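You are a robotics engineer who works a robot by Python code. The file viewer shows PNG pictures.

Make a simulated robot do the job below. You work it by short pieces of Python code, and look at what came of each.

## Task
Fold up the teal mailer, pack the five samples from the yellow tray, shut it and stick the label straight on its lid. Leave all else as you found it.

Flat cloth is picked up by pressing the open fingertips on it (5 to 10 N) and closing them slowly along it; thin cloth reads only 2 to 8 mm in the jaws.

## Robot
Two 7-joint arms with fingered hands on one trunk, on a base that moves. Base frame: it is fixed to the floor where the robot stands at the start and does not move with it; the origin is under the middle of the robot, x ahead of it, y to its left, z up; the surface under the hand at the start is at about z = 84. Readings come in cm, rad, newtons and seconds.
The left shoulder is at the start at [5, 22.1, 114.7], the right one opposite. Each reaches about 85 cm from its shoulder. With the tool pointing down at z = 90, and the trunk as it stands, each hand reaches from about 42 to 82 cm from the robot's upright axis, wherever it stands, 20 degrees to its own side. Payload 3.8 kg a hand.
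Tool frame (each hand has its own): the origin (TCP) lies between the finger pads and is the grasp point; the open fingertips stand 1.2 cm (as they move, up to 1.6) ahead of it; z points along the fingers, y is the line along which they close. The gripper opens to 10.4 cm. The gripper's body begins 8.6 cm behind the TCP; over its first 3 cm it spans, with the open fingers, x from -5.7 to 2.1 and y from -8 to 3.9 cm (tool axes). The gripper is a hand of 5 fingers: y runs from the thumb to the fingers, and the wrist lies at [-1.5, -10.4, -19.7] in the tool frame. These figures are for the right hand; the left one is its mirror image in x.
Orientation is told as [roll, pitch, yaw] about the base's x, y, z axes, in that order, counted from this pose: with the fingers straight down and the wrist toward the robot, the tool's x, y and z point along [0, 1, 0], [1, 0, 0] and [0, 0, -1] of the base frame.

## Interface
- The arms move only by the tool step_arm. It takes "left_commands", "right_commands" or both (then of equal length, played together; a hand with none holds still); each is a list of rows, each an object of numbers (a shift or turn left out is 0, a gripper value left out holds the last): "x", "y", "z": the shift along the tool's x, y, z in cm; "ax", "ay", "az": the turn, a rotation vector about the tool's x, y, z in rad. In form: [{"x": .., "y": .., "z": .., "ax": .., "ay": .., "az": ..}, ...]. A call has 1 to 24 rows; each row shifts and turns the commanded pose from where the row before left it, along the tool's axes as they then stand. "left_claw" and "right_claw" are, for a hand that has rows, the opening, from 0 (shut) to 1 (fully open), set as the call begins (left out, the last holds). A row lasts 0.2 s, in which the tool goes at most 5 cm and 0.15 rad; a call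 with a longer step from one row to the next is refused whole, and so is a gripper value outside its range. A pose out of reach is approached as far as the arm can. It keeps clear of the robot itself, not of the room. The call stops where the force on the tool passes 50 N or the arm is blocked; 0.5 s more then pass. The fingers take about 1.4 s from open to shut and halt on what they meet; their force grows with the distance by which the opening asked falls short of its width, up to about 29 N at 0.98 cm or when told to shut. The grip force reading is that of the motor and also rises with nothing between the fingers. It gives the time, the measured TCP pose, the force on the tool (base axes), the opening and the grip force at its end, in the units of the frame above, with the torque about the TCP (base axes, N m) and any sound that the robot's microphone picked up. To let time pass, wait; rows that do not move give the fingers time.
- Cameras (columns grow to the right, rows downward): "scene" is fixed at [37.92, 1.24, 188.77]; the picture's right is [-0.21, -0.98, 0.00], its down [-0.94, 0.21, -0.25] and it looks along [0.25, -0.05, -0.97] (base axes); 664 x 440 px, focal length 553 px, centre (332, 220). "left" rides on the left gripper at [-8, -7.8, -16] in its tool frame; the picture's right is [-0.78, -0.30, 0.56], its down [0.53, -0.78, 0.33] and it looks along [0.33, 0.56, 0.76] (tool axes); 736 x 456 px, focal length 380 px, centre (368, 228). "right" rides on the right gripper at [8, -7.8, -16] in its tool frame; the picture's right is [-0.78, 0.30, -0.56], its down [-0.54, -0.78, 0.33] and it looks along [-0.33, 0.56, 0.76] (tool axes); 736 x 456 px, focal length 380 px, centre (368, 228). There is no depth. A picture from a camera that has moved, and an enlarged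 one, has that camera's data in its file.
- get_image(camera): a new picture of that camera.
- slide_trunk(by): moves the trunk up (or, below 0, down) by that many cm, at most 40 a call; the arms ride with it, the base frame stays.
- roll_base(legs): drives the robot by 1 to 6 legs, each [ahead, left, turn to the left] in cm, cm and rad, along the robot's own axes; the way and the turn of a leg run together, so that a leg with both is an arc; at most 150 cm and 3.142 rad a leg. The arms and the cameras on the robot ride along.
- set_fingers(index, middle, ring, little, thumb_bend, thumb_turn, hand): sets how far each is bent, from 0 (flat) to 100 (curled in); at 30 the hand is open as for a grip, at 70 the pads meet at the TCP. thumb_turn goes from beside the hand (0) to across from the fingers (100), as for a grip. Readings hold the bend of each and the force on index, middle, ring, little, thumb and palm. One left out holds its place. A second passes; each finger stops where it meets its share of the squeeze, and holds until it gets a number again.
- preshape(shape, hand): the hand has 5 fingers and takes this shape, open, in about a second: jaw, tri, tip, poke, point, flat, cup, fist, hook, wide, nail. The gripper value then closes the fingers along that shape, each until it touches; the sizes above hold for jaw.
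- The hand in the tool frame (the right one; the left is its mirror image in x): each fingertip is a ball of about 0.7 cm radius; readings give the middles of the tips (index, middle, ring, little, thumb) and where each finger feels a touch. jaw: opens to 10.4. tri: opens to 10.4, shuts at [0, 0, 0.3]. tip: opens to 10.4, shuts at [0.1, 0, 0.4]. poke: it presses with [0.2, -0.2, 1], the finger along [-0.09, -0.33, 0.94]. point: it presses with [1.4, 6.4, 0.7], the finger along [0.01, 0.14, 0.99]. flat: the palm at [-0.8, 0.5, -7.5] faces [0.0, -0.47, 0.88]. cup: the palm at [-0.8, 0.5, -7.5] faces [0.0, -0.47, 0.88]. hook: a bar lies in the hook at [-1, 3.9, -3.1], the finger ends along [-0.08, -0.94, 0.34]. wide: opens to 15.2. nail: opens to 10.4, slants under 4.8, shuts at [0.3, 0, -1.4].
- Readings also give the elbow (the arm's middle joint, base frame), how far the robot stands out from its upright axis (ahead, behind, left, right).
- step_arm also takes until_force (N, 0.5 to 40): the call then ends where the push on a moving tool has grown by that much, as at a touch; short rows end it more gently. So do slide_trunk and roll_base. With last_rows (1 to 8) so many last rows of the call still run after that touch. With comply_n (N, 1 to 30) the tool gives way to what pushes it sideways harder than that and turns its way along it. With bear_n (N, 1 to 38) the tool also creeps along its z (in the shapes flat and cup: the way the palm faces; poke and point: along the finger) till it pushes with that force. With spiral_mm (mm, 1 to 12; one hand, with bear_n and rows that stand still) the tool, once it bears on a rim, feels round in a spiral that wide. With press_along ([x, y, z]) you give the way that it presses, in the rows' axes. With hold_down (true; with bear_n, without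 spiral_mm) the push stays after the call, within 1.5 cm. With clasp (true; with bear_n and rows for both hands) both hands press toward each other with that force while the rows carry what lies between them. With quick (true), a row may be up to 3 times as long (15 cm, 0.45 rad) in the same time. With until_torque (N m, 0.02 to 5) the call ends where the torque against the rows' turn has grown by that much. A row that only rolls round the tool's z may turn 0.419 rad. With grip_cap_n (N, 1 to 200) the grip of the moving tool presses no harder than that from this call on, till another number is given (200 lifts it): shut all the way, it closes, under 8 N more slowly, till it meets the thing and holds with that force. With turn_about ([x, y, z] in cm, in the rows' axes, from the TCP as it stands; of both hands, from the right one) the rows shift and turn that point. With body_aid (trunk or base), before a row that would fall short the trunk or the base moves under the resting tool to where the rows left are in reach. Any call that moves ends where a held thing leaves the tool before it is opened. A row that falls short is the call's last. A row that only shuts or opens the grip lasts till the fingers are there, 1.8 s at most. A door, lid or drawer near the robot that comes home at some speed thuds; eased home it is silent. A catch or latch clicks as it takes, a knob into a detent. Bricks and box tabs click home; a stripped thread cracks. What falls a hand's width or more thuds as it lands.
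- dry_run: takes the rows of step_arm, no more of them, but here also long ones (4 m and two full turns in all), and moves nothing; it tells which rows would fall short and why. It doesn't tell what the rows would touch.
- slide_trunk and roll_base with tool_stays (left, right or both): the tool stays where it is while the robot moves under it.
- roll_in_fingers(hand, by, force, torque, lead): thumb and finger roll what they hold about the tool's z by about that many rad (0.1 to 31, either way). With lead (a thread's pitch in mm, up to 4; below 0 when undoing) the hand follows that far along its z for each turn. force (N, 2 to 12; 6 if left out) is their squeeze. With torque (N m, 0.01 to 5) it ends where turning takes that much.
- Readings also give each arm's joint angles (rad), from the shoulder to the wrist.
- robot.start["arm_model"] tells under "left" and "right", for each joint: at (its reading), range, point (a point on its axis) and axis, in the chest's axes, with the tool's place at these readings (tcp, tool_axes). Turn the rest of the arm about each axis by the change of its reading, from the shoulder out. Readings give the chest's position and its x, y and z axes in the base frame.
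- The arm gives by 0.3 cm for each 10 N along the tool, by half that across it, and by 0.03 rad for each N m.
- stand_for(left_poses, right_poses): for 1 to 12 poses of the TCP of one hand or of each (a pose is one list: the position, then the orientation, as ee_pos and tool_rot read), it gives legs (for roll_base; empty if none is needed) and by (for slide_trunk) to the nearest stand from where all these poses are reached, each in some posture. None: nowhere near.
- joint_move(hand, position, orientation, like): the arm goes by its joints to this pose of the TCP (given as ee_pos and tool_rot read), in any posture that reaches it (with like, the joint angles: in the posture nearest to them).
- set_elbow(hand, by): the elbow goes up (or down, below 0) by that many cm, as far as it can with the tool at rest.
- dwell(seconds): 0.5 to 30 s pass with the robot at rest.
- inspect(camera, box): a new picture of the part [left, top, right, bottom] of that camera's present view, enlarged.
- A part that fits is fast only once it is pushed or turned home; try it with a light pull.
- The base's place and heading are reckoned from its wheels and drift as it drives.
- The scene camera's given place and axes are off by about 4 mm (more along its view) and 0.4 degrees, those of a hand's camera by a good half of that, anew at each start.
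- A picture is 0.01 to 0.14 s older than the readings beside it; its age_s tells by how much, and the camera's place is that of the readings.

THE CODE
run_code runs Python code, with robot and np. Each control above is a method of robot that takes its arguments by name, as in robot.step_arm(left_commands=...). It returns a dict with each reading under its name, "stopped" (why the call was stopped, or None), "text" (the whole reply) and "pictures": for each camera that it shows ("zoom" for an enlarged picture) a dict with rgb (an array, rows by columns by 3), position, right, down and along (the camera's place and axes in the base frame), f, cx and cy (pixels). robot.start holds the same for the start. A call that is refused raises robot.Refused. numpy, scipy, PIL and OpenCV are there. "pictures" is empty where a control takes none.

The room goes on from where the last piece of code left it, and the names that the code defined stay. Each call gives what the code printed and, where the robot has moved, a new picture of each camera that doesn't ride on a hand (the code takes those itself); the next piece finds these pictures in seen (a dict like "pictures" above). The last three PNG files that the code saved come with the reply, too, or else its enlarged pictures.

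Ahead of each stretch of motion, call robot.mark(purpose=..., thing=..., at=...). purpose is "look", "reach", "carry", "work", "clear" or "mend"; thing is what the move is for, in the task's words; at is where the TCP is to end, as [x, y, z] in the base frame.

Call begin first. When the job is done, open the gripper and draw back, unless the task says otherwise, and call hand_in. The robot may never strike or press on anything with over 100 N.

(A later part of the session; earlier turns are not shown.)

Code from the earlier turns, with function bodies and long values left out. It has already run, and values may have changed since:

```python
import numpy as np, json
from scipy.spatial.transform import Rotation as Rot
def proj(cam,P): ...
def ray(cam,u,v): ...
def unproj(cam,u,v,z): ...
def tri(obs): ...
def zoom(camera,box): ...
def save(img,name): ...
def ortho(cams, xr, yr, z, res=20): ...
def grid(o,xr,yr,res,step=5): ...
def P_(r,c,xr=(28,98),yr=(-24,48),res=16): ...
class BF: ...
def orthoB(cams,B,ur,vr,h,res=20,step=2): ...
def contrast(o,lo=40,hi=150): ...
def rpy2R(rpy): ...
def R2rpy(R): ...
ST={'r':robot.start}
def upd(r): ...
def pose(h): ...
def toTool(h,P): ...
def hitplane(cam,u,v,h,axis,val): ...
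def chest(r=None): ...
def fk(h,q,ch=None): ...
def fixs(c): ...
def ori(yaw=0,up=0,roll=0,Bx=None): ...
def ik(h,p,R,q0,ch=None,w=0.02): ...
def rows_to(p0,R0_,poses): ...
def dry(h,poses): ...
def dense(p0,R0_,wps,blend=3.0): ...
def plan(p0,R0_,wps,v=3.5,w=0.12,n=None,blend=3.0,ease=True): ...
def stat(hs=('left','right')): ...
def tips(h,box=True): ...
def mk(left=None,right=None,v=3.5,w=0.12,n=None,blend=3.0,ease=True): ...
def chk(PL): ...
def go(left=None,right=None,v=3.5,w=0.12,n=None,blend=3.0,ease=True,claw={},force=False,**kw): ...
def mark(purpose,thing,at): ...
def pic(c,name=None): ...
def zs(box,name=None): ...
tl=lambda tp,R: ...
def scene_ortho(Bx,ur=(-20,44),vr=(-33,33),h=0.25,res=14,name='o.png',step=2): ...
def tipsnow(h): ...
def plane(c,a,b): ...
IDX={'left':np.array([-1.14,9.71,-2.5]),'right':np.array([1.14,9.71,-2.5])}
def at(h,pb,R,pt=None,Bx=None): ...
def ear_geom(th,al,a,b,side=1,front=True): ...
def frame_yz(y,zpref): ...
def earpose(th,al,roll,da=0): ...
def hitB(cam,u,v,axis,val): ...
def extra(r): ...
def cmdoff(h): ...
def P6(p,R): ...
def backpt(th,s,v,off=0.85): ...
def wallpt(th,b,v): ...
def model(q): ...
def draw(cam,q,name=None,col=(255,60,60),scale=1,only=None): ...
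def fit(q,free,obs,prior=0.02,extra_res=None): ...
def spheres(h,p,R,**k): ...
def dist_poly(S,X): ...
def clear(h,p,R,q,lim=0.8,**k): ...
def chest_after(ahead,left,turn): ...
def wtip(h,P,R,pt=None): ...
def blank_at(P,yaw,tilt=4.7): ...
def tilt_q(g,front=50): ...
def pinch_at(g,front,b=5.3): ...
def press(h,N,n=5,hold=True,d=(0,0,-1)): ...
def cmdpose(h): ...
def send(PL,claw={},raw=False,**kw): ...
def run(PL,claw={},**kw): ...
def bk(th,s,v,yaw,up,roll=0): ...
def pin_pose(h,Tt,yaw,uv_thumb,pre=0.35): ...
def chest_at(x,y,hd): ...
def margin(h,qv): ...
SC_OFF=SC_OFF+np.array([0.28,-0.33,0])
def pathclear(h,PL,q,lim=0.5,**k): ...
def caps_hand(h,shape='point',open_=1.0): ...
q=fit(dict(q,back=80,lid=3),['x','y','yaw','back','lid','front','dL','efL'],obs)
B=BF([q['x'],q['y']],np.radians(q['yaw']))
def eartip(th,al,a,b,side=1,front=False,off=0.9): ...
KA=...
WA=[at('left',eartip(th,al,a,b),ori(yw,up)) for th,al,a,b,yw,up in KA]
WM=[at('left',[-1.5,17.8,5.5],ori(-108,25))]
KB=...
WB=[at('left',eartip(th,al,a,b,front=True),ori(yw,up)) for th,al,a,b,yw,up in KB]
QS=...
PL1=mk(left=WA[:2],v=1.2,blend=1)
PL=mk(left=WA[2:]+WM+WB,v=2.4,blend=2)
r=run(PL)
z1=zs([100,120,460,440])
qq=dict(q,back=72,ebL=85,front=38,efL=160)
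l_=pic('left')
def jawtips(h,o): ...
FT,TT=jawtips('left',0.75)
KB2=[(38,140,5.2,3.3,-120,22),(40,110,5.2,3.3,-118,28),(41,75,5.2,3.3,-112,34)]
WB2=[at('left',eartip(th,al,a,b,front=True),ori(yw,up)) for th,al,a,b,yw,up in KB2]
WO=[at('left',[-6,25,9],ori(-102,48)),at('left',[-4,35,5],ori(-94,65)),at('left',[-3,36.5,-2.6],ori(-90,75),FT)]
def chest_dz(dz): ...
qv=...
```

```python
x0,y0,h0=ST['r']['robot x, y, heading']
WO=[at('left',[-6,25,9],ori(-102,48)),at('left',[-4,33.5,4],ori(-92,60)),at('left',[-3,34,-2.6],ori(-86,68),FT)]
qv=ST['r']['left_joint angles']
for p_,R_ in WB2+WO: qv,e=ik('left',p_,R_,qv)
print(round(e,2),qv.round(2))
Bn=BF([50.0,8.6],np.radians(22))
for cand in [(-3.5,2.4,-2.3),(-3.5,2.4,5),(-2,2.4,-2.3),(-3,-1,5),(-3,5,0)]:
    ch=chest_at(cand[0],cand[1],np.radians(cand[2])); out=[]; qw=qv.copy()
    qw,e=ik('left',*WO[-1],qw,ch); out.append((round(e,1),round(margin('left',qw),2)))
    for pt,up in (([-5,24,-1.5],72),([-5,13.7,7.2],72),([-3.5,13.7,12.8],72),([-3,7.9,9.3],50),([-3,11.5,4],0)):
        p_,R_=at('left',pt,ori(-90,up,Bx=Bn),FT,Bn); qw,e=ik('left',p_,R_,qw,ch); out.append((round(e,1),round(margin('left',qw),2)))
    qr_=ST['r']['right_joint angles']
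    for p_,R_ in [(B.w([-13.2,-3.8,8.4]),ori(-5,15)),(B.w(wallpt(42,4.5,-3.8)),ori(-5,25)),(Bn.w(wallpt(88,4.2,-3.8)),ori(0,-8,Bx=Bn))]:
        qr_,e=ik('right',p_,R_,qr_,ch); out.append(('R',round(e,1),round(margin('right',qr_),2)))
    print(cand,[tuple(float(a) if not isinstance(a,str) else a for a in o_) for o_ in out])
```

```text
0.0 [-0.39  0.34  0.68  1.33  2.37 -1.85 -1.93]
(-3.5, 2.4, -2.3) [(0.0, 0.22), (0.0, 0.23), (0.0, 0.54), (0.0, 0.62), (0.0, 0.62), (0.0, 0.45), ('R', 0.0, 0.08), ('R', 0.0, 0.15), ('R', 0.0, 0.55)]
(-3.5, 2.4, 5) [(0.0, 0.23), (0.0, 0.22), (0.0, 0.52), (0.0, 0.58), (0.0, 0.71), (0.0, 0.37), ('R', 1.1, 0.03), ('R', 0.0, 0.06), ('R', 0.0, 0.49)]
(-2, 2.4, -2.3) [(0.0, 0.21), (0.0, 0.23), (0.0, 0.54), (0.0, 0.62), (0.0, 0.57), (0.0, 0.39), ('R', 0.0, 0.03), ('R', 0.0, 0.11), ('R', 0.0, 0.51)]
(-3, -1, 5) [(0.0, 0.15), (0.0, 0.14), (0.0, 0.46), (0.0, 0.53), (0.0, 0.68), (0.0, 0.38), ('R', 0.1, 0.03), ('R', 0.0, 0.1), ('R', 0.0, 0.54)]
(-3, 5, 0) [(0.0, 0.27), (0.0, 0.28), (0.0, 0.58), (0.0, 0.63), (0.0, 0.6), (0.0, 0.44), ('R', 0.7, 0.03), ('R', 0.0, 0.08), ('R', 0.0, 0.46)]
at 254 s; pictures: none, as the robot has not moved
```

```python
mark('reach','left side flap of the teal mailer',WO[-1][0])
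r=go(left=WB2+WO,v=3.2,blend=2.5)
r=upd(robot.preshape(shape='jaw',hand='left')); extra(r)
mark('mend','front wall of the teal mailer',pose('right')[0])
r=upd(robot.roll_base(legs=[[-6.1,0,0]],tool_stays='both')); extra(r); print(r['stopped'],r['robot x, y, heading']); stat()
z1=zs([100,120,460,440]); draw(z1,q,'o.png',scale=2); l_=pic('left'); draw(l_,q,'l2.png'); r_=pic('right'); draw(r_,q,'r2.png')
```

```text
> right_touch: [-, [-1.53, 6.16, 1.12], -, -, [-0.59, -6.59, 0.71]]
left n 12 err [ 0.07 -0.26  0.05] 0.01
  > right_touch: [-, [-1.47, 6.21, 1.1], -, -, [-0.68, -6.53, 0.66]]
  > right_touch: [-, [-1.66, 6.25, 1.07], -, -, [-0.65, -6.54, 0.62]]
None [-3.51, 2.13, -0.039]
L tcp [27.66 37.46 77.46] box [-4.13 35.8  -6.54] rpy [  0.7 -67.9 -58.6] F [-0.7, -0.2, 0.4] w 10.12 ff [0.0, 0.0, 0.0, 0.0, 0.1, 0.1] q [-0.28, 0.43, 0.56, 1.28, 2.4, -1.74, -1.94]
R tcp [ 59.88 -14.62  85.26] box [ -0.13 -25.31   1.26] rpy [ 4.9 -2.3 41.5] F [-1.0, -1.0, 26.6] w 9.2 ff [0.0, 13.4, 0.0, 0.0, 13.4, 0.0] q [1.4, 0.69, -1.38, 1.22, 1.65, -0.85, -0.35]
at 262 s; pictures: scene, o.png, l2.png, r2.png
```

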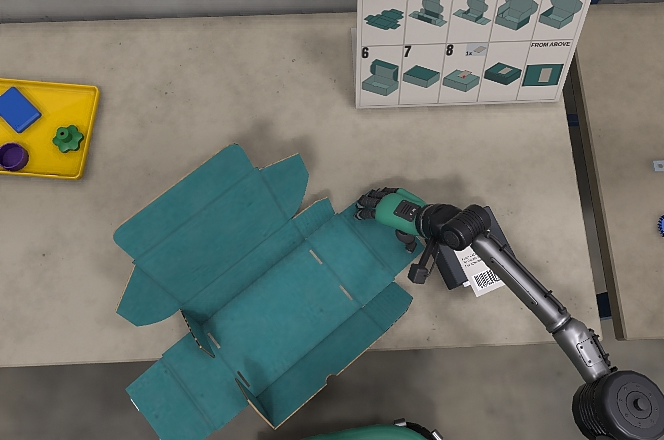

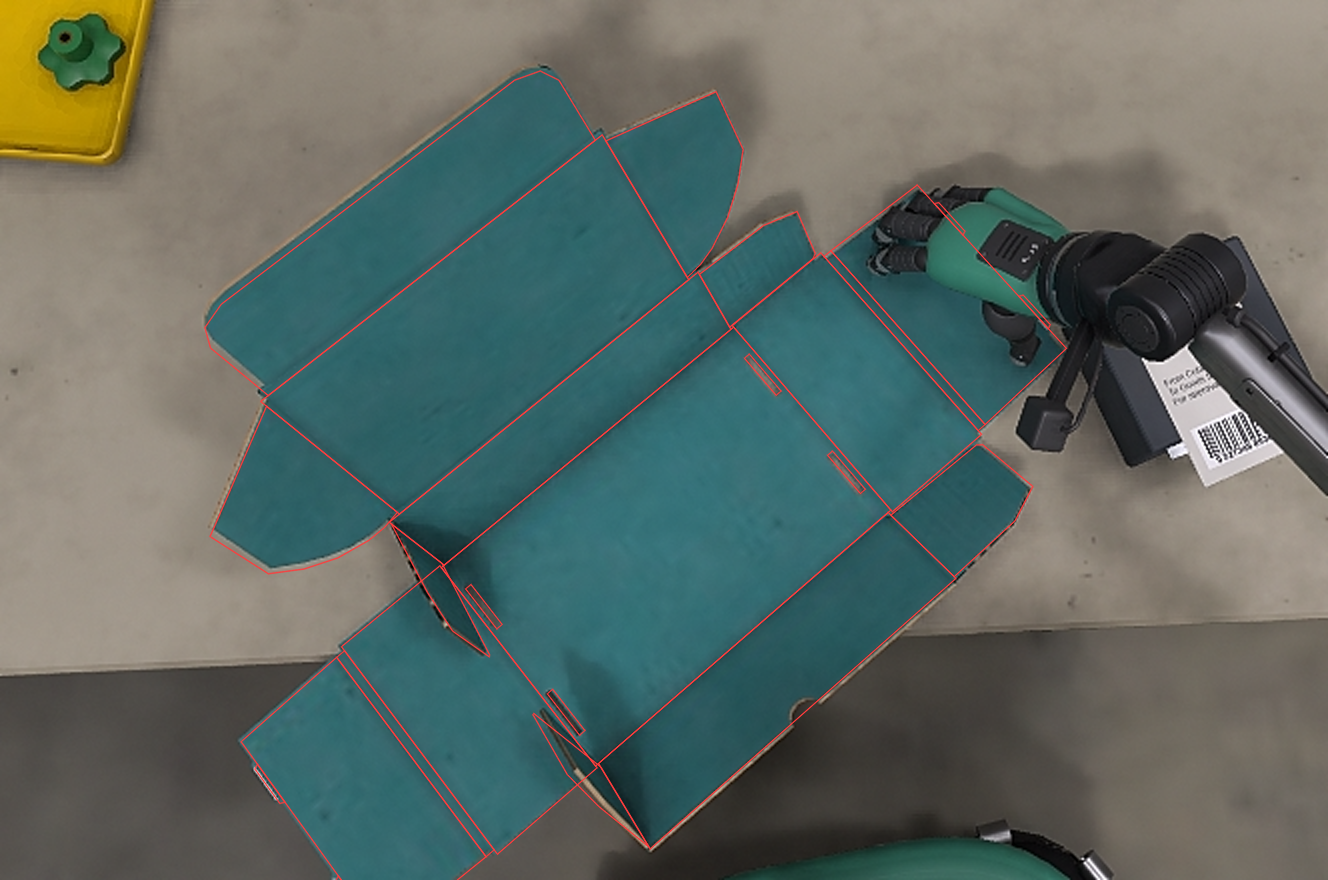

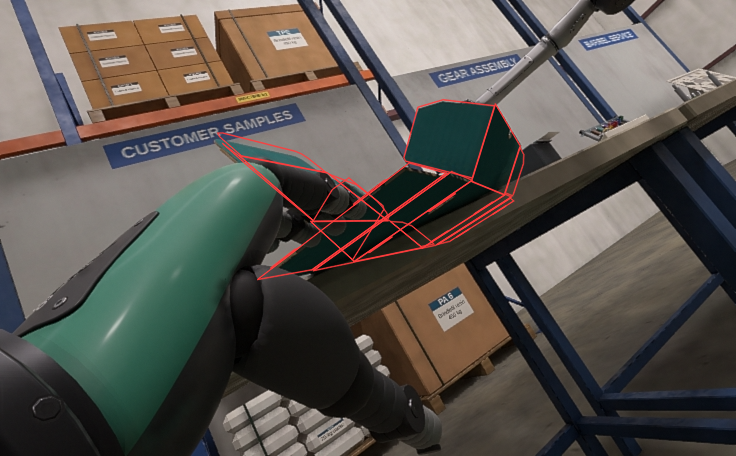

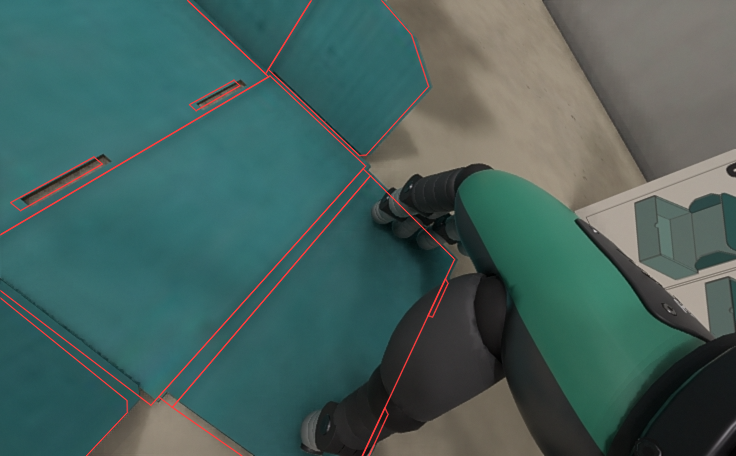

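```python
SC_OFF=SC_OFF+np.array([0.2,0.1,0]); q.update(x=q['x']+0.2,y=q['y']+0.1,efL=90); B=BF([q['x'],q['y']],np.radians(q['yaw']))
p0,R0_=pose('right')
Rg=ori(-4,26); pg=B.w(wallpt(40,4.0,-3.8))
W=[(p0+[0,0,5.5],R0_),(B.w([-9,-15,10.5]),ori(6,6)),(B.w([-13.6,-4.3,8.2]),ori(-4,16)),(pg,Rg)]
PR=mk(right=W,v=4,blend=3.2); print(len(PR['right']),chk(PR)); pathclear('right',PR,q,shape='jaw',open_=0.75)
```

```text
10 True
at 264 s; pictures: scene
```

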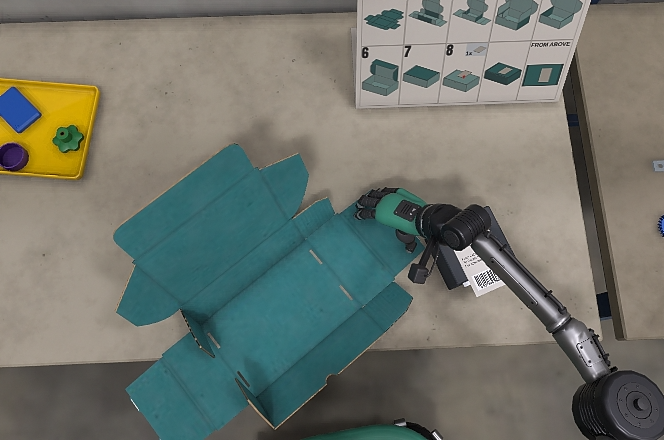

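```python
mark('reach','front wall of the teal mailer',pg)
r=send(PR)
assert not r['stopped']
rows=[(pg,Rg)]*4+[(B.w(wallpt(th,4.0,-3.8)),ori(-4,up)) for th,up in ((45,26),(52,25),(58,24),(62,22))]
mark('work','front wall of the teal mailer',rows[-1][0])
r=send({'right':rows},claw={'right':0.0}); stat(['right']); print(r['right_grasp_force'])
z1=zs([100,120,460,440]); qq=dict(q,front=62); draw(z1,qq,'o.png',scale=2); l_=pic('left'); draw(l_,qq,'l2.png'); r_=pic('right'); draw(r_,qq,'r2.png')
```

```text
right n 10 err [-0.3  -0.04 -0.55] 0.018
  > right_touch: [-, -, -, -, [0.18, -3.14, -3.2]]
right n 8 err [ 0.2  -0.07 -0.06] 0.003
R tcp [41.22 -0.36 87.67] box [-10.13  -3.96   3.67] rpy [  0.2 -22.1  23.9] F [-0.6, -0.7, 0.4] w 4.6 ff [0.0, 0.0, 0.1, 0.0, 0.4, 0.0] q [1.22, 0.86, -1.55, 2.32, 0.13, -1.07, 1.29]
0.0
at 270 s; pictures: scene, o.png, l2.png, r2.png
```

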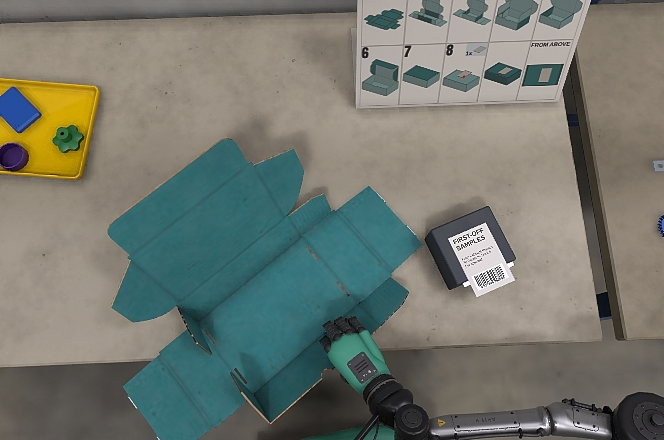

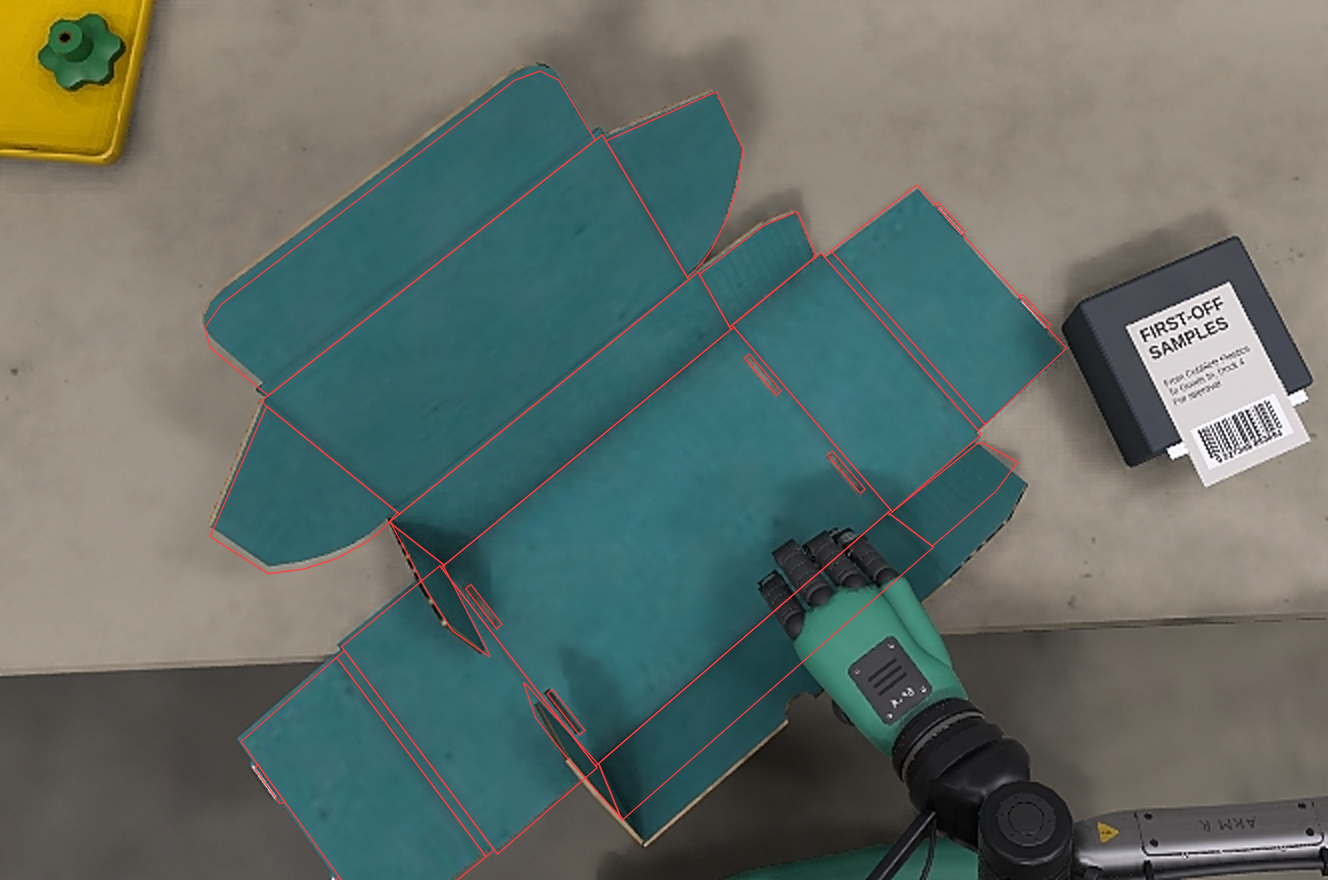

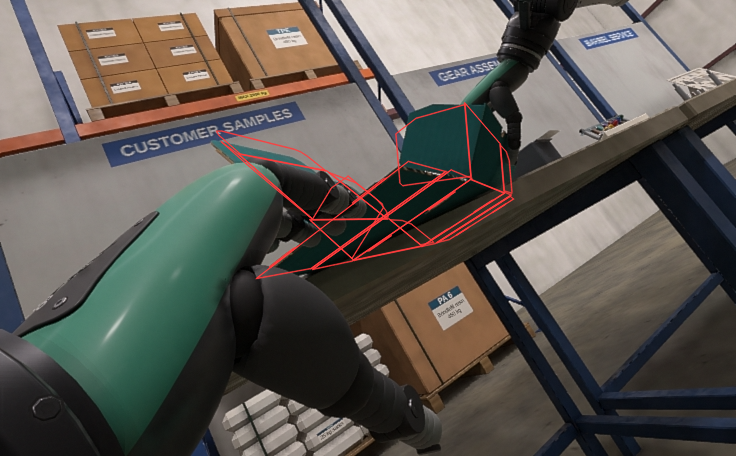

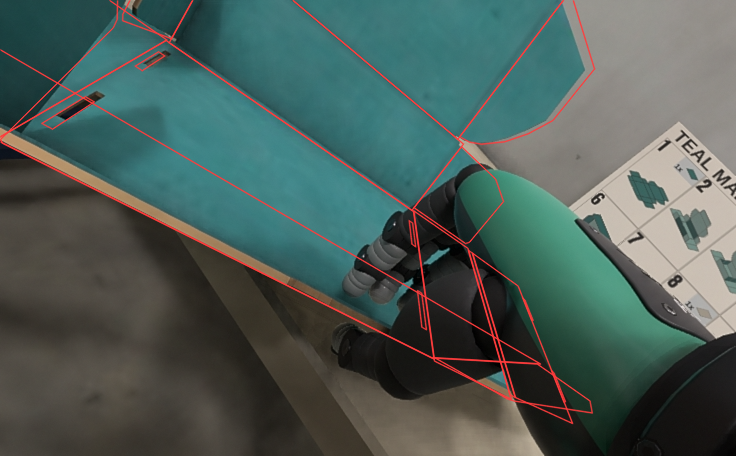

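```python
r=upd(robot.dwell(seconds=0.6)); extra(r); stat(['right']); print(r['right_grasp_force'],r['right_bend'],r['right_fingertips'])
z1=zs([100,120,460,440]); qq=dict(q,front=62); draw(z1,qq,'o.png',scale=2); l_=pic('left'); draw(l_,qq,'l2.png'); r_=pic('right'); draw(r_,qq,'r2.png')
```

```text
> left_mean force: [0.05, 0.08, 0.15]
  > right_mean force: [0.18, 0.61, 0.55]
  > right_touch: [[0.56, -0.19, 0.49], [-1.16, 0.06, 0.51], [-2.83, 0.01, 0.17], [-4.24, -0.3, -0.99], [0.03, -0.52, 0.13]]
R tcp [41.26 -0.31 87.8 ] box [-10.08  -3.93   3.8 ] rpy [  0.1 -22.3  24.2] F [0.6, 0.7, 2.2] w 0.0 ff [16.9, 4.4, 5.6, 0.4, 25.3, 0.0] q [1.22, 0.86, -1.55, 2.32, 0.12, -1.07, 1.29]
29.3 [70.0, 71.0, 71.0, 72.0, 67.0, 100.0] [[0.72, 0.21, 0.4], [-1.06, 0.39, 0.17], [-2.78, 0.36, 0.11], [-4.31, 0.21, -1.18], [-0.01, -0.99, 0.28]]
at 271 s; pictures: scene, o.png, l2.png, r2.png
```

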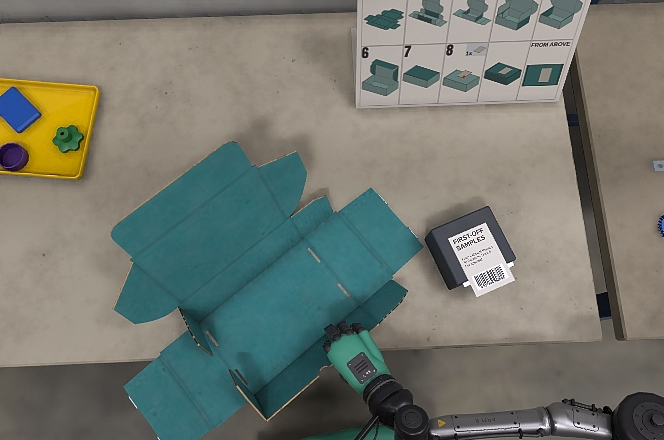

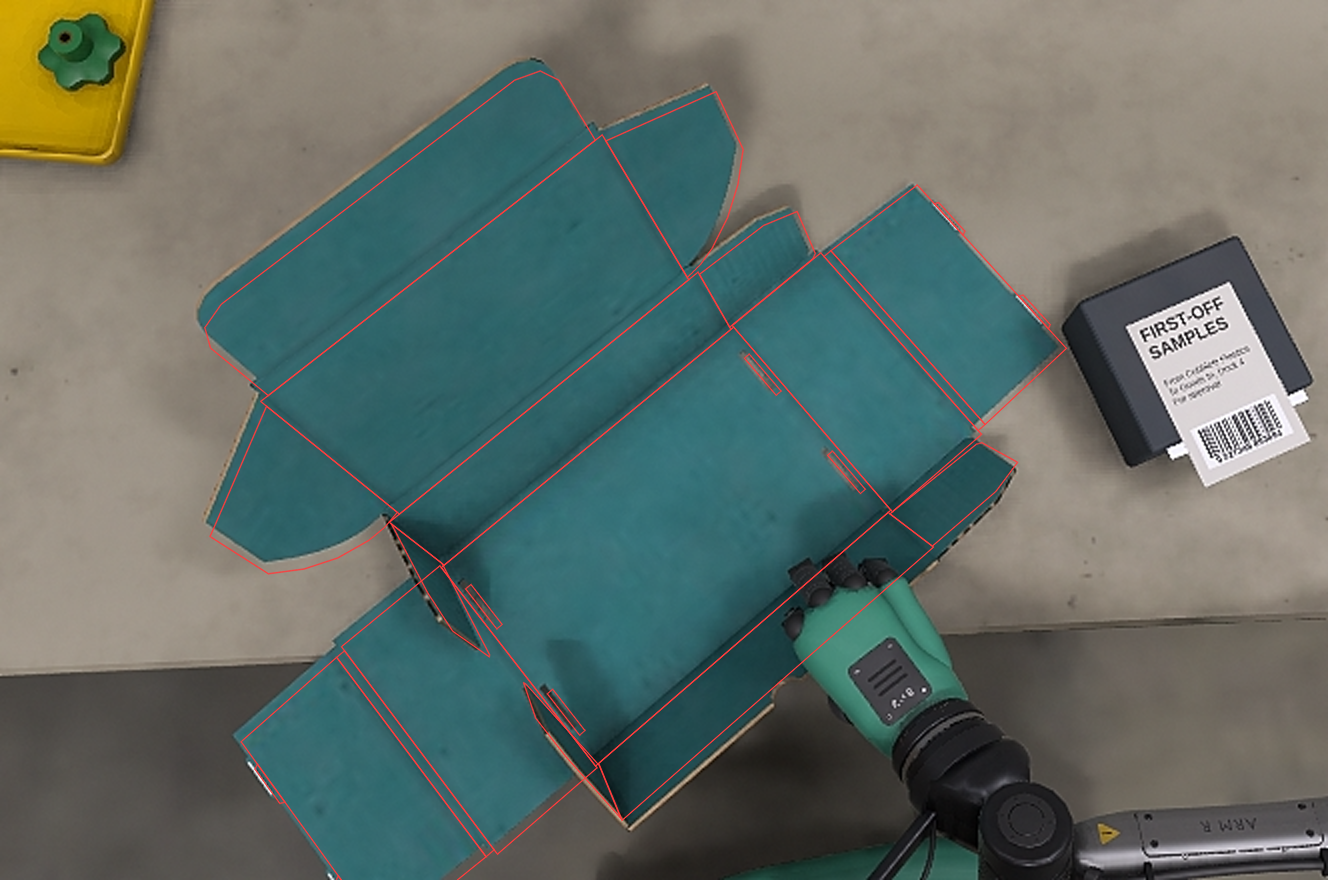

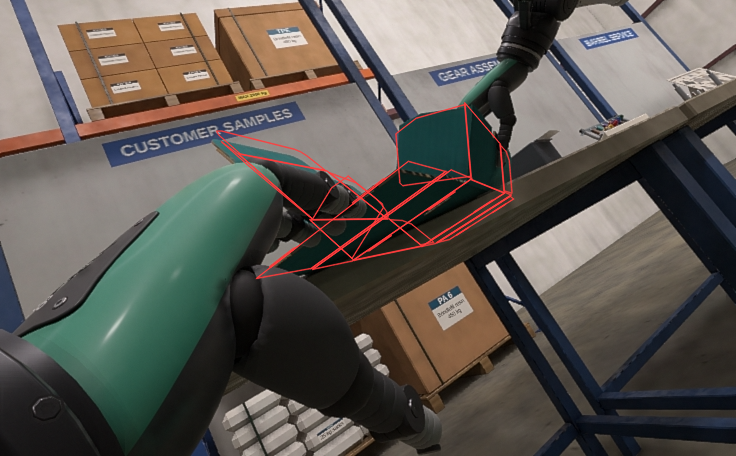

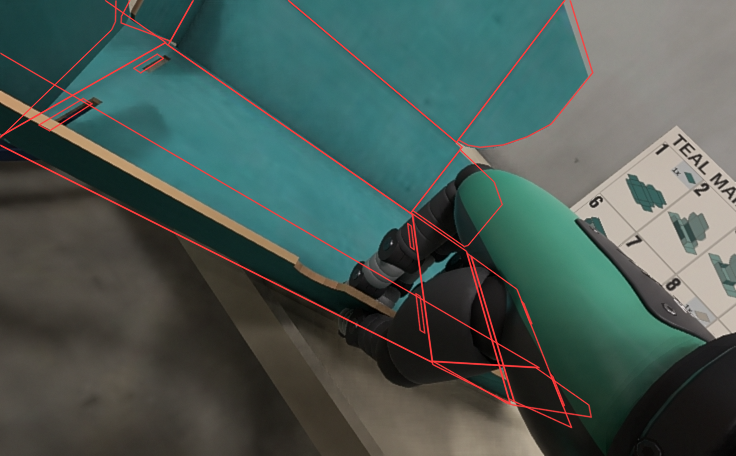

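```python
def fw(th,s,du,v_=-3.9): return B.w(wallpt(th,s,v_)+[du,0,0])
W=[(fw(72,4.05,0.8),ori(-5,6)),(fw(82,4.0,1.4),ori(-6,-7)),(fw(90,3.95,1.9),ori(-6,-18))]
mark('work','front wall of the teal mailer',W[-1][0])
r=go(right=W,v=0.9,w=0.09,blend=1); stat(['right']); print(r['right_grasp_force'],r['right_bend'],r['right_fingertips'])
z1=zs([100,120,460,440]); qq=dict(q,front=88); draw(z1,qq,'o.png',scale=2); l_=pic('left'); draw(l_,qq,'l2.png'); r_=pic('right'); draw(r_,qq,'r2.png')
```

```text
> right_touch: [[0.6, -0.19, 0.51], [-1.14, -0.22, 0.47], [-2.67, -0.31, 0.07], -, [0.09, -0.58, 0.11]]
right n 9 err [-0.02 -0.14  0.23] 0.011
R tcp [44.38  1.26 88.38] box [-6.58 -4.01  4.38] rpy [-0.3 17.6 22.3] F [-1.6, -0.8, 5.5] w 0.0 ff [18.6, 5.8, 5.2, 0.1, 31.8, 0.0] q [1.48, 0.46, -1.44, 1.74, 1.12, -1.41, 0.84]
28.8 [70.0, 71.0, 71.0, 72.0, 68.0, 100.0] [[0.66, 0.25, 0.39], [-1.18, 0.31, 0.15], [-2.68, 0.18, 0.0], [-4.17, 0.08, -1.3], [0.03, -1.0, 0.29]]
at 273 s; pictures: scene, o.png, l2.png, r2.png
```

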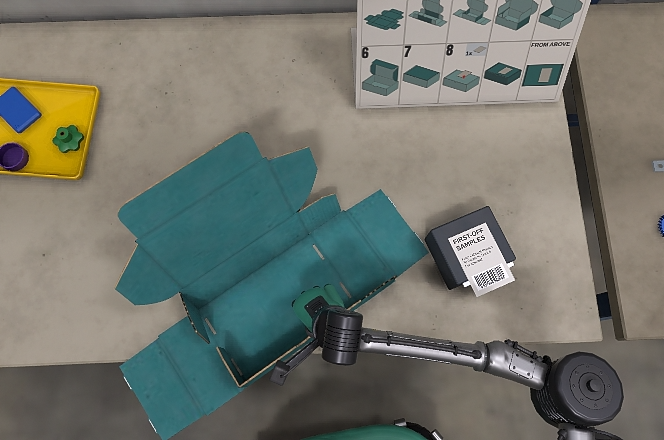

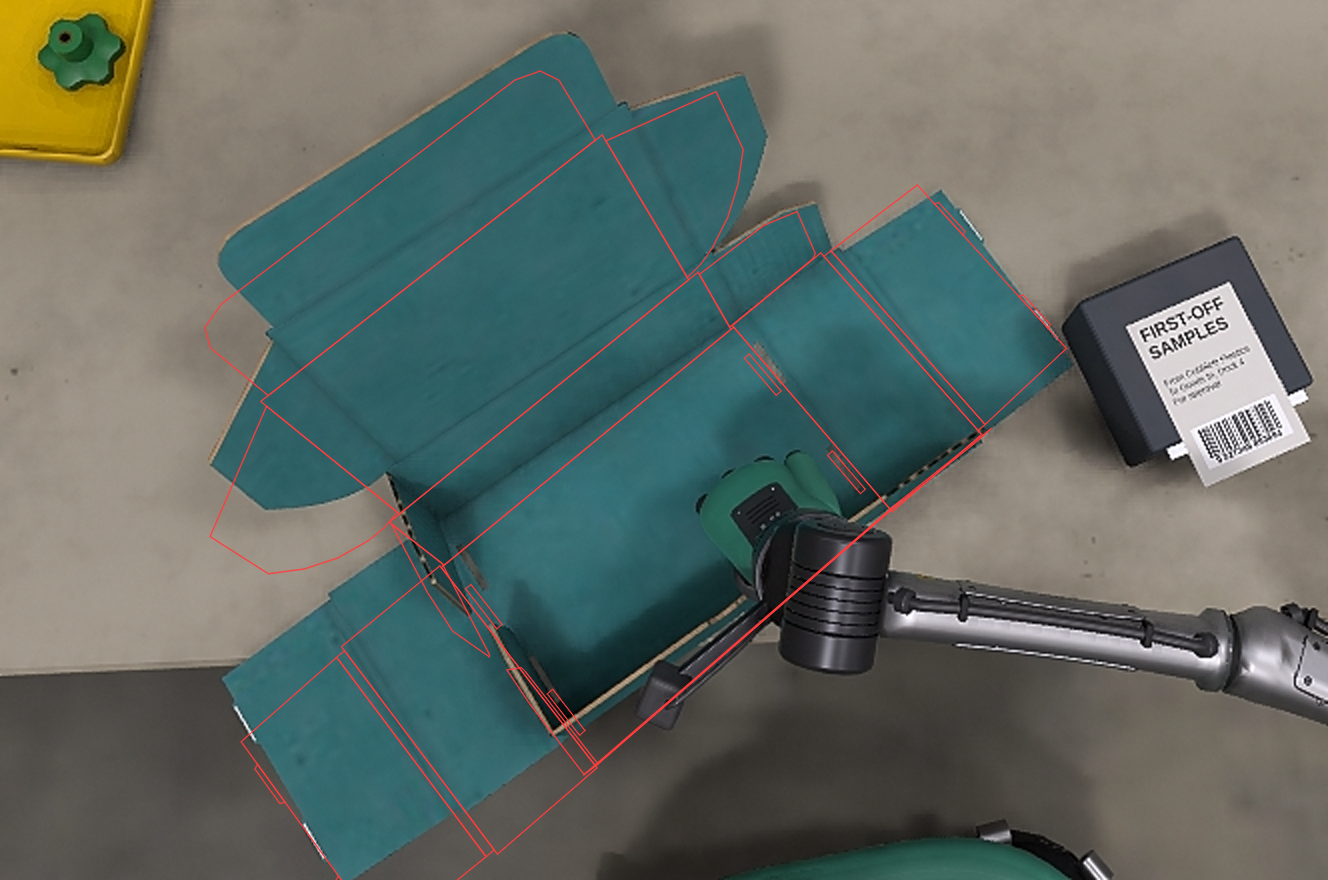

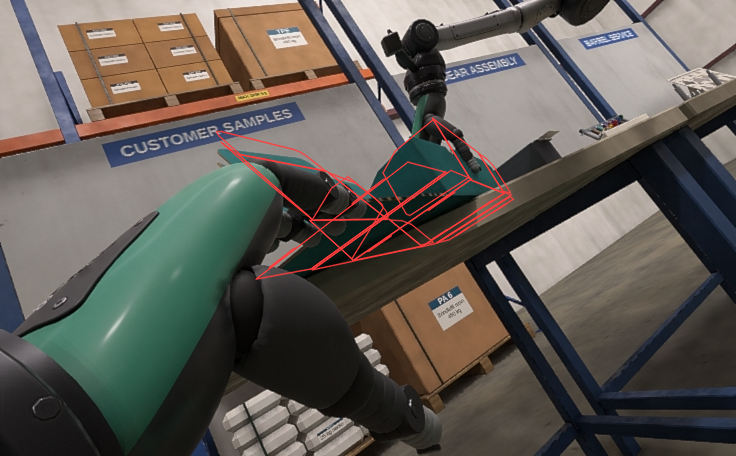

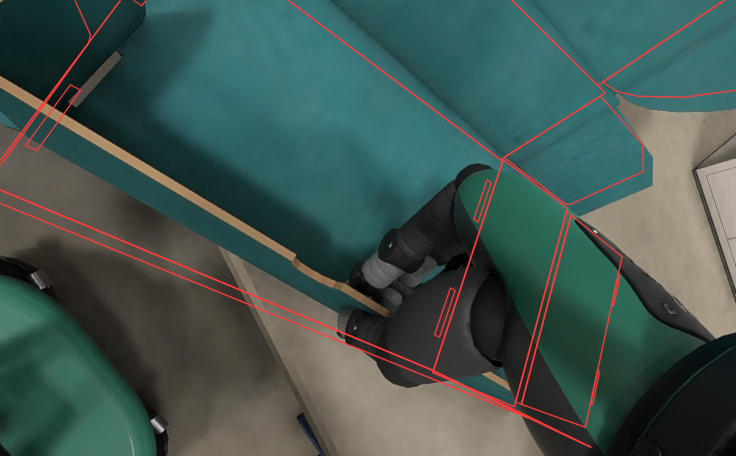

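```python
obs=[(z1,'inL',2,111,339.5),(z1,'inR',2,470,95),(z1,'dR',5,383.5,67),(z1,'dR',6,372,38),(z1,'lid',2,313,52),(z1,'front',1,276.5,366.5),(z1,'ebR',3,408.5,102),(z1,'efR',3,489,217),(z1,'sL',2,164,297),(z1,'ebL',4,217,290),(r_,'ebR',3,653,157),(z1,'dL',6,105,231)]
q=fit(dict(q,front=92,yaw=22,x=50,y=8),['x','y','yaw','back','lid','front','dL','ebL'],obs); B=BF([q['x'],q['y']],np.radians(q['yaw'])); stat()
draw(z1,q,'o.png',scale=2); draw(r_,q,'r2.png'); zl=zoom('left',[280,90,520,260]); draw(zl,q,'l2.png')
```

```text
{'x': 50.18, 'y': 8.29, 'yaw': 23.71, 'back': 76.52, 'lid': -9.94, 'front': 89.21, 'dL': 18.56, 'ebL': 83.69} res cm [0.15 0.71 0.23 0.4  0.4  0.22 0.15 0.58 0.1  1.27 2.52 0.77]
L tcp [27.91 37.42 77.53] box [-8.68 35.63 -6.47] rpy [  0.5 -67.7 -58.4] F [0.0, 0.9, -0.4] w 10.12 ff [0.1, 0.0, 0.0, 0.0, 0.1, 0.1] q [-0.28, 0.43, 0.56, 1.27, 2.4, -1.74, -1.94]
R tcp [44.38  1.26 88.38] box [-8.14 -4.1   4.38] rpy [-0.3 17.6 22.3] F [-1.6, -0.8, 5.5] w 0.0 ff [18.6, 5.8, 5.2, 0.1, 31.8, 0.0] q [1.48, 0.46, -1.44, 1.74, 1.12, -1.41, 0.84]
at 273 s; pictures: o.png, r2.png, l2.png
```

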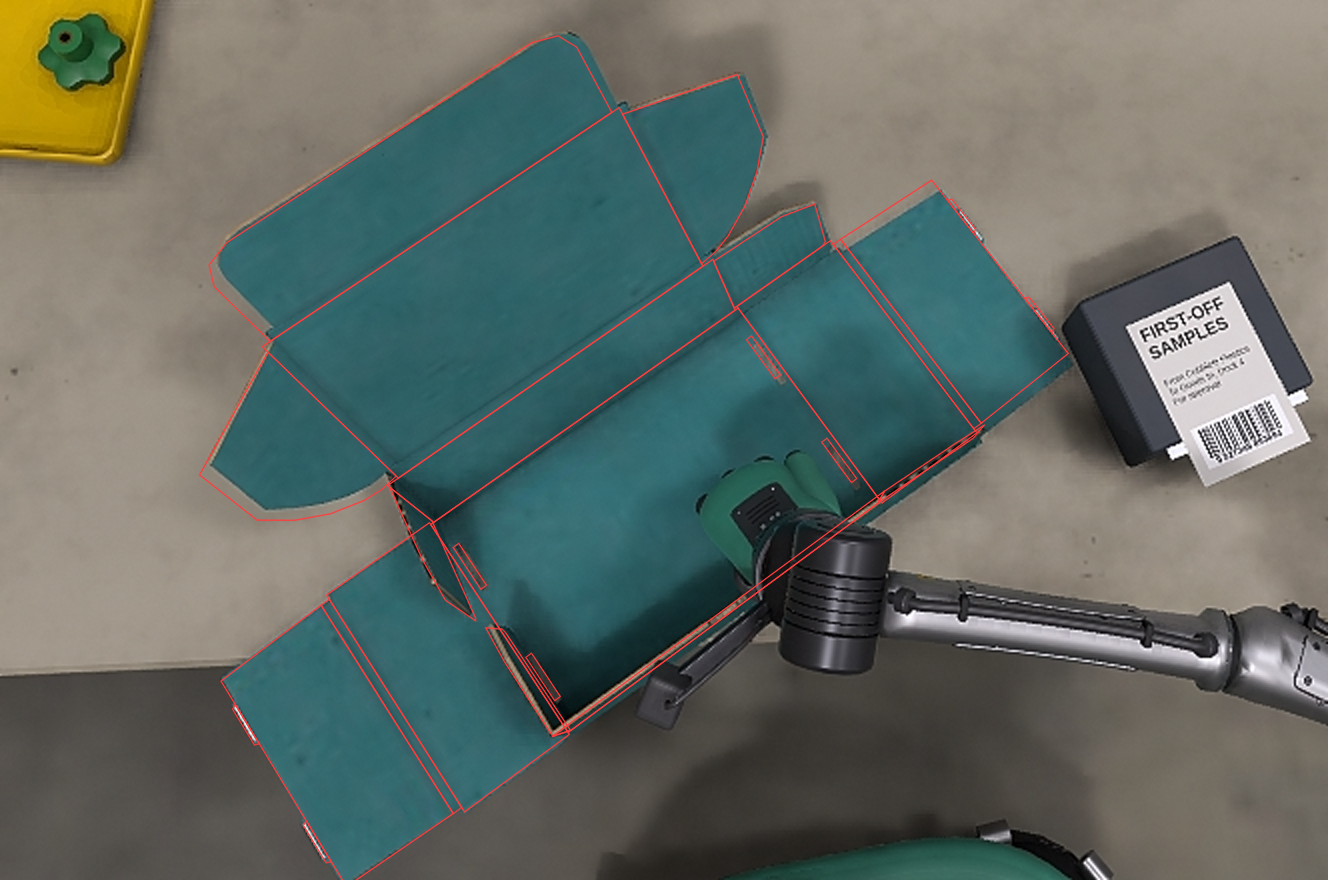

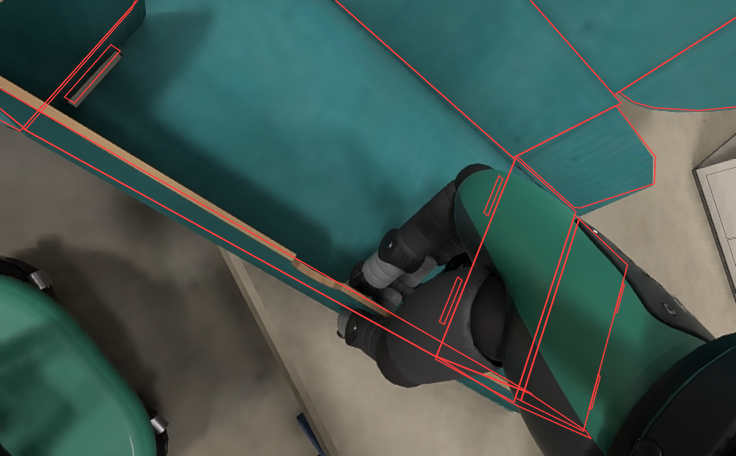

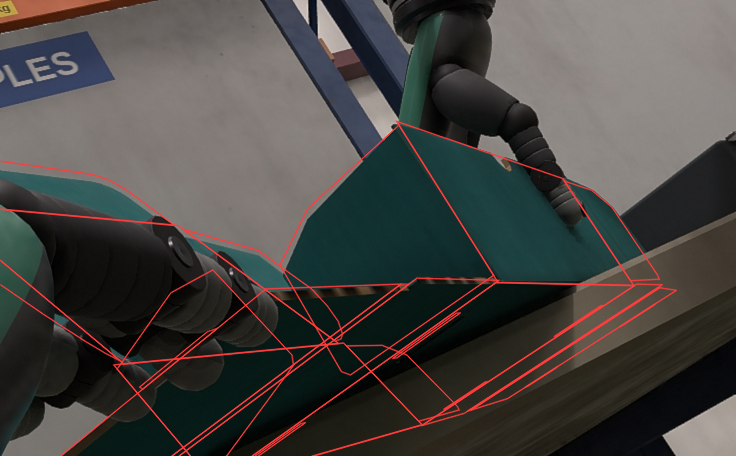

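```python
obs2=[o for o in obs if o[0] is not r_]+[(r_,'ebR',4,653,157),(r_,'ebR',3,653,185),(zl,'front',1,399,122),(zl,'front',0,497,278),(r_,'slotfL',0,121,57),(r_,'slotfL',3,77,107)]
q=fit(q,['x','y','yaw','back','lid','front','dL','ebL'],obs2); B=BF([q['x'],q['y']],np.radians(q['yaw']))
p,R=pose('right'); Q=Rot.from_rotvec(-np.radians(3)*B.R[:,1]).as_matrix(); c0=B.w([-8.4,-4,0.2])
p1,R1=Q@(p-c0)+c0,Q@R; print(B.b(p),B.b(p1))
mark('work','hold the teal mailer down by its front wall',p1)
r=send({'right':[(p1,R1)]*6},bear_n=18,hold_down=True,press_along=[float(x) for x in R.T@[0,0,-1.]]); stat(['right'])
z1=zs([100,120,460,440]); draw(z1,q,'o.png',scale=2); r_=pic('right'); draw(r_,q,'r2.png'); zl=zoom('left',[280,90,520,260]); draw(zl,q,'l2.png')
```

```text
{'x': 50.04, 'y': 8.13, 'yaw': 23.4, 'back': 78.19, 'lid': -14.35, 'front': 90.37, 'dL': 20.9, 'ebL': 82.33} res cm [0.09 0.51 0.28 0.27 0.34 0.16 0.29 0.56 0.07 0.95 0.56 0.6  0.48 0.12
 0.17 0.21 0.18]
[-7.92599813 -4.06004276  4.38      ] [-8.14541203 -4.06004276  4.3990788 ]
  > left_mean force: [-0.07, -0.21, -0.21]
  > right_mean force: [-0.87, -0.83, 17.44]
  > right_touch: [[0.65, -0.24, 0.53], [-1.02, -0.23, 0.32], [-2.73, -0.35, 0.12], -, [-0.09, -0.62, 0.22]]
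right n 6 err [ 0.18  0.16 -0.14] 0.008
R tcp [44.36  1.33 88.26] box [-7.92 -3.99  4.26] rpy [ 0.1 14.5 22.1] F [-0.9, -0.5, 18.1] w 0.0 ff [18.9, 5.1, 4.7, 0.0, 30.5, 0.0] q [1.47, 0.49, -1.44, 1.79, 1.07, -1.37, 0.87]
at 274 s; pictures: scene, o.png, r2.png, l2.png
```

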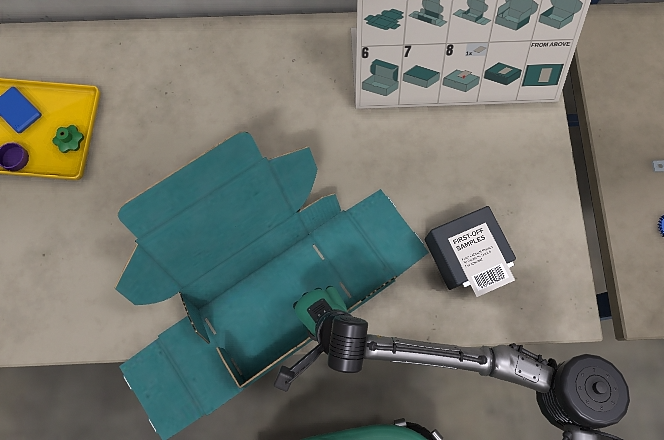

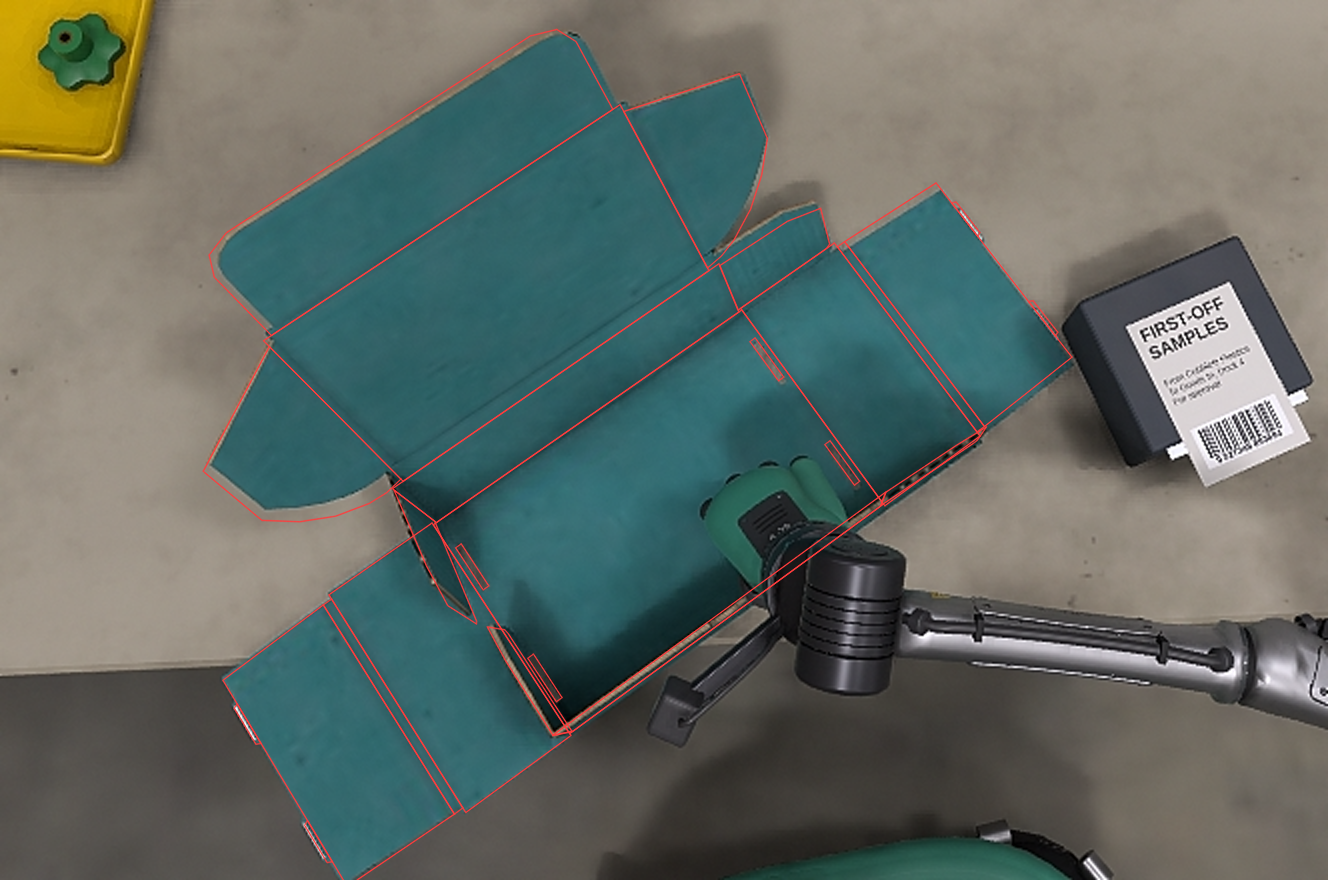

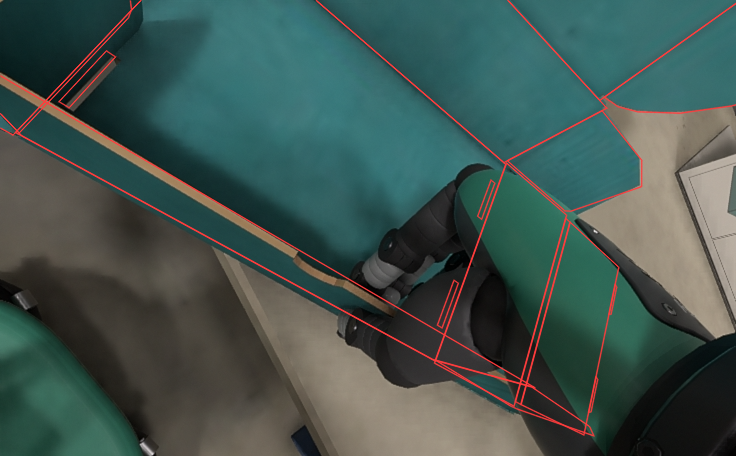

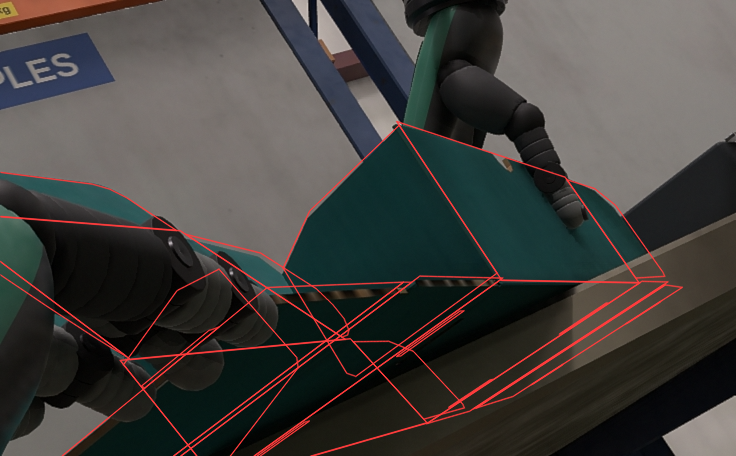

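```python
q.update(x=49.95,y=8.05,yaw=22.9,back=70,lid=-2,front=90,dL=24,ebL=84,efL=90); B=BF([q['x'],q['y']],np.radians(q['yaw']))
def sidept(al,r_,u,side=1,off=0.88):
    a=np.radians(al); return np.array([u,side*(12.85+r_*np.cos(a)+off*np.sin(a)),0.2+r_*np.sin(a)-off*np.cos(a)])
KS=[(0,[-4.5,28,-3.0],72),(5,[-4.5,22,-1.6],73),(20,sidept(20,7.4,-4.5),73),(42,sidept(42,7.3,-4.3),73),(66,sidept(66,7.3,-4.0),73),(88,sidept(88,7.3,-3.8),73)]
W=[at('left',pt,ori(-90,up),FT) for al,pt,up in KS]
qv=ST['r']['left_joint angles']
for (al,*_),(p_,R_) in zip(KS,W):
    qv,e=ik('left',p_,R_,qv); print(al,B.b(p_).round(1),clear('left',p_,R_,dict(q,sL=al),0.8,shape='jaw',open_=0.75),round(e,2),round(margin('left',qv),2))
PL=mk(left=W,v=2.0,blend=2); print(len(PL['left']),chk(PL))
```

```text
0 [-5.6 29.8 -7.2] {} 0.0 0.17
5 [-5.6 23.7 -5.9] {} 0.0 0.31
20 [-5.6 21.8 -2.4] {'finger-sL': 0.0, 'finger-spL': 0.1, 'finger-inL': 0.1} 0.0 0.4
42 [-5.4 20.6  0.2] {'finger-sL': 0.0, 'finger-spL': 0.3, 'finger-inL': 0.7} 0.0 0.47
66 [-5.1 18.3  2.2] {'finger-sL': 0.0, 'finger-spL': 0.4} 0.0 0.54
88 [-4.9 15.7  3.2] {'finger-efL': 0.5, 'finger-sL': 0.0, 'finger-spL': 0.4} 0.0 0.6
14 True
at 274 s; pictures: scene
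```

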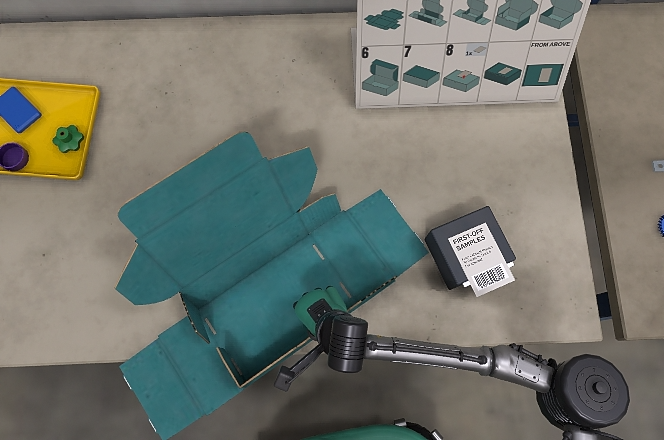

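```python
mark('work','left side wall of the teal mailer',W[-1][0])
r=send(PL,claw={'left':0.75}); stat(); print(tips('left').round(1))
qq=dict(q,sL=88,ebL=89)
z1=zs([100,120,460,440]); draw(z1,qq,'o.png',scale=2); r_=pic('right'); draw(r_,qq,'r2.png'); l_=pic('left'); draw(l_,qq,'l2.png')
```

```text
> left_touch: [[-1.01, 5.13, 1.05], [0.7, 4.82, 1.18], -, -, -]
  > right_touch: [[0.59, -0.16, 0.59], [-1.02, -0.22, 0.32], [-2.75, -0.29, 0.09], -, [0.02, -0.62, 0.07]]
left n 14 err [0.18 0.   0.11] 0.005
L tcp [39.5  20.62 87.3 ] box [-4.74 15.65  3.3 ] rpy [  0.6 -73.2 -67.8] F [-0.5, 1.6, -0.5] w 8.04 ff [0.9, 0.7, 0.0, 0.0, 0.0, 0.1] q [-0.04, 0.31, 0.27, 1.63, 2.28, -1.4, -1.68]
R tcp [44.36  1.34 88.25] box [-7.76 -4.01  4.25] rpy [ 0.1 14.5 22. ] F [0.1, -2.2, 17.0] w 0.0 ff [19.5, 5.2, 4.7, 0.0, 30.3, 0.1] q [1.47, 0.49, -1.44, 1.79, 1.07, -1.38, 0.87]
[[-5.4 13.9  7.7]
 [-3.7 13.9  7.7]
 [-1.9 14.3  7.7]
 [-0.4 15.6  8.1]
 [-4.7 16.7 -1.3]]
at 278 s; pictures: scene, o.png, r2.png, l2.png
```

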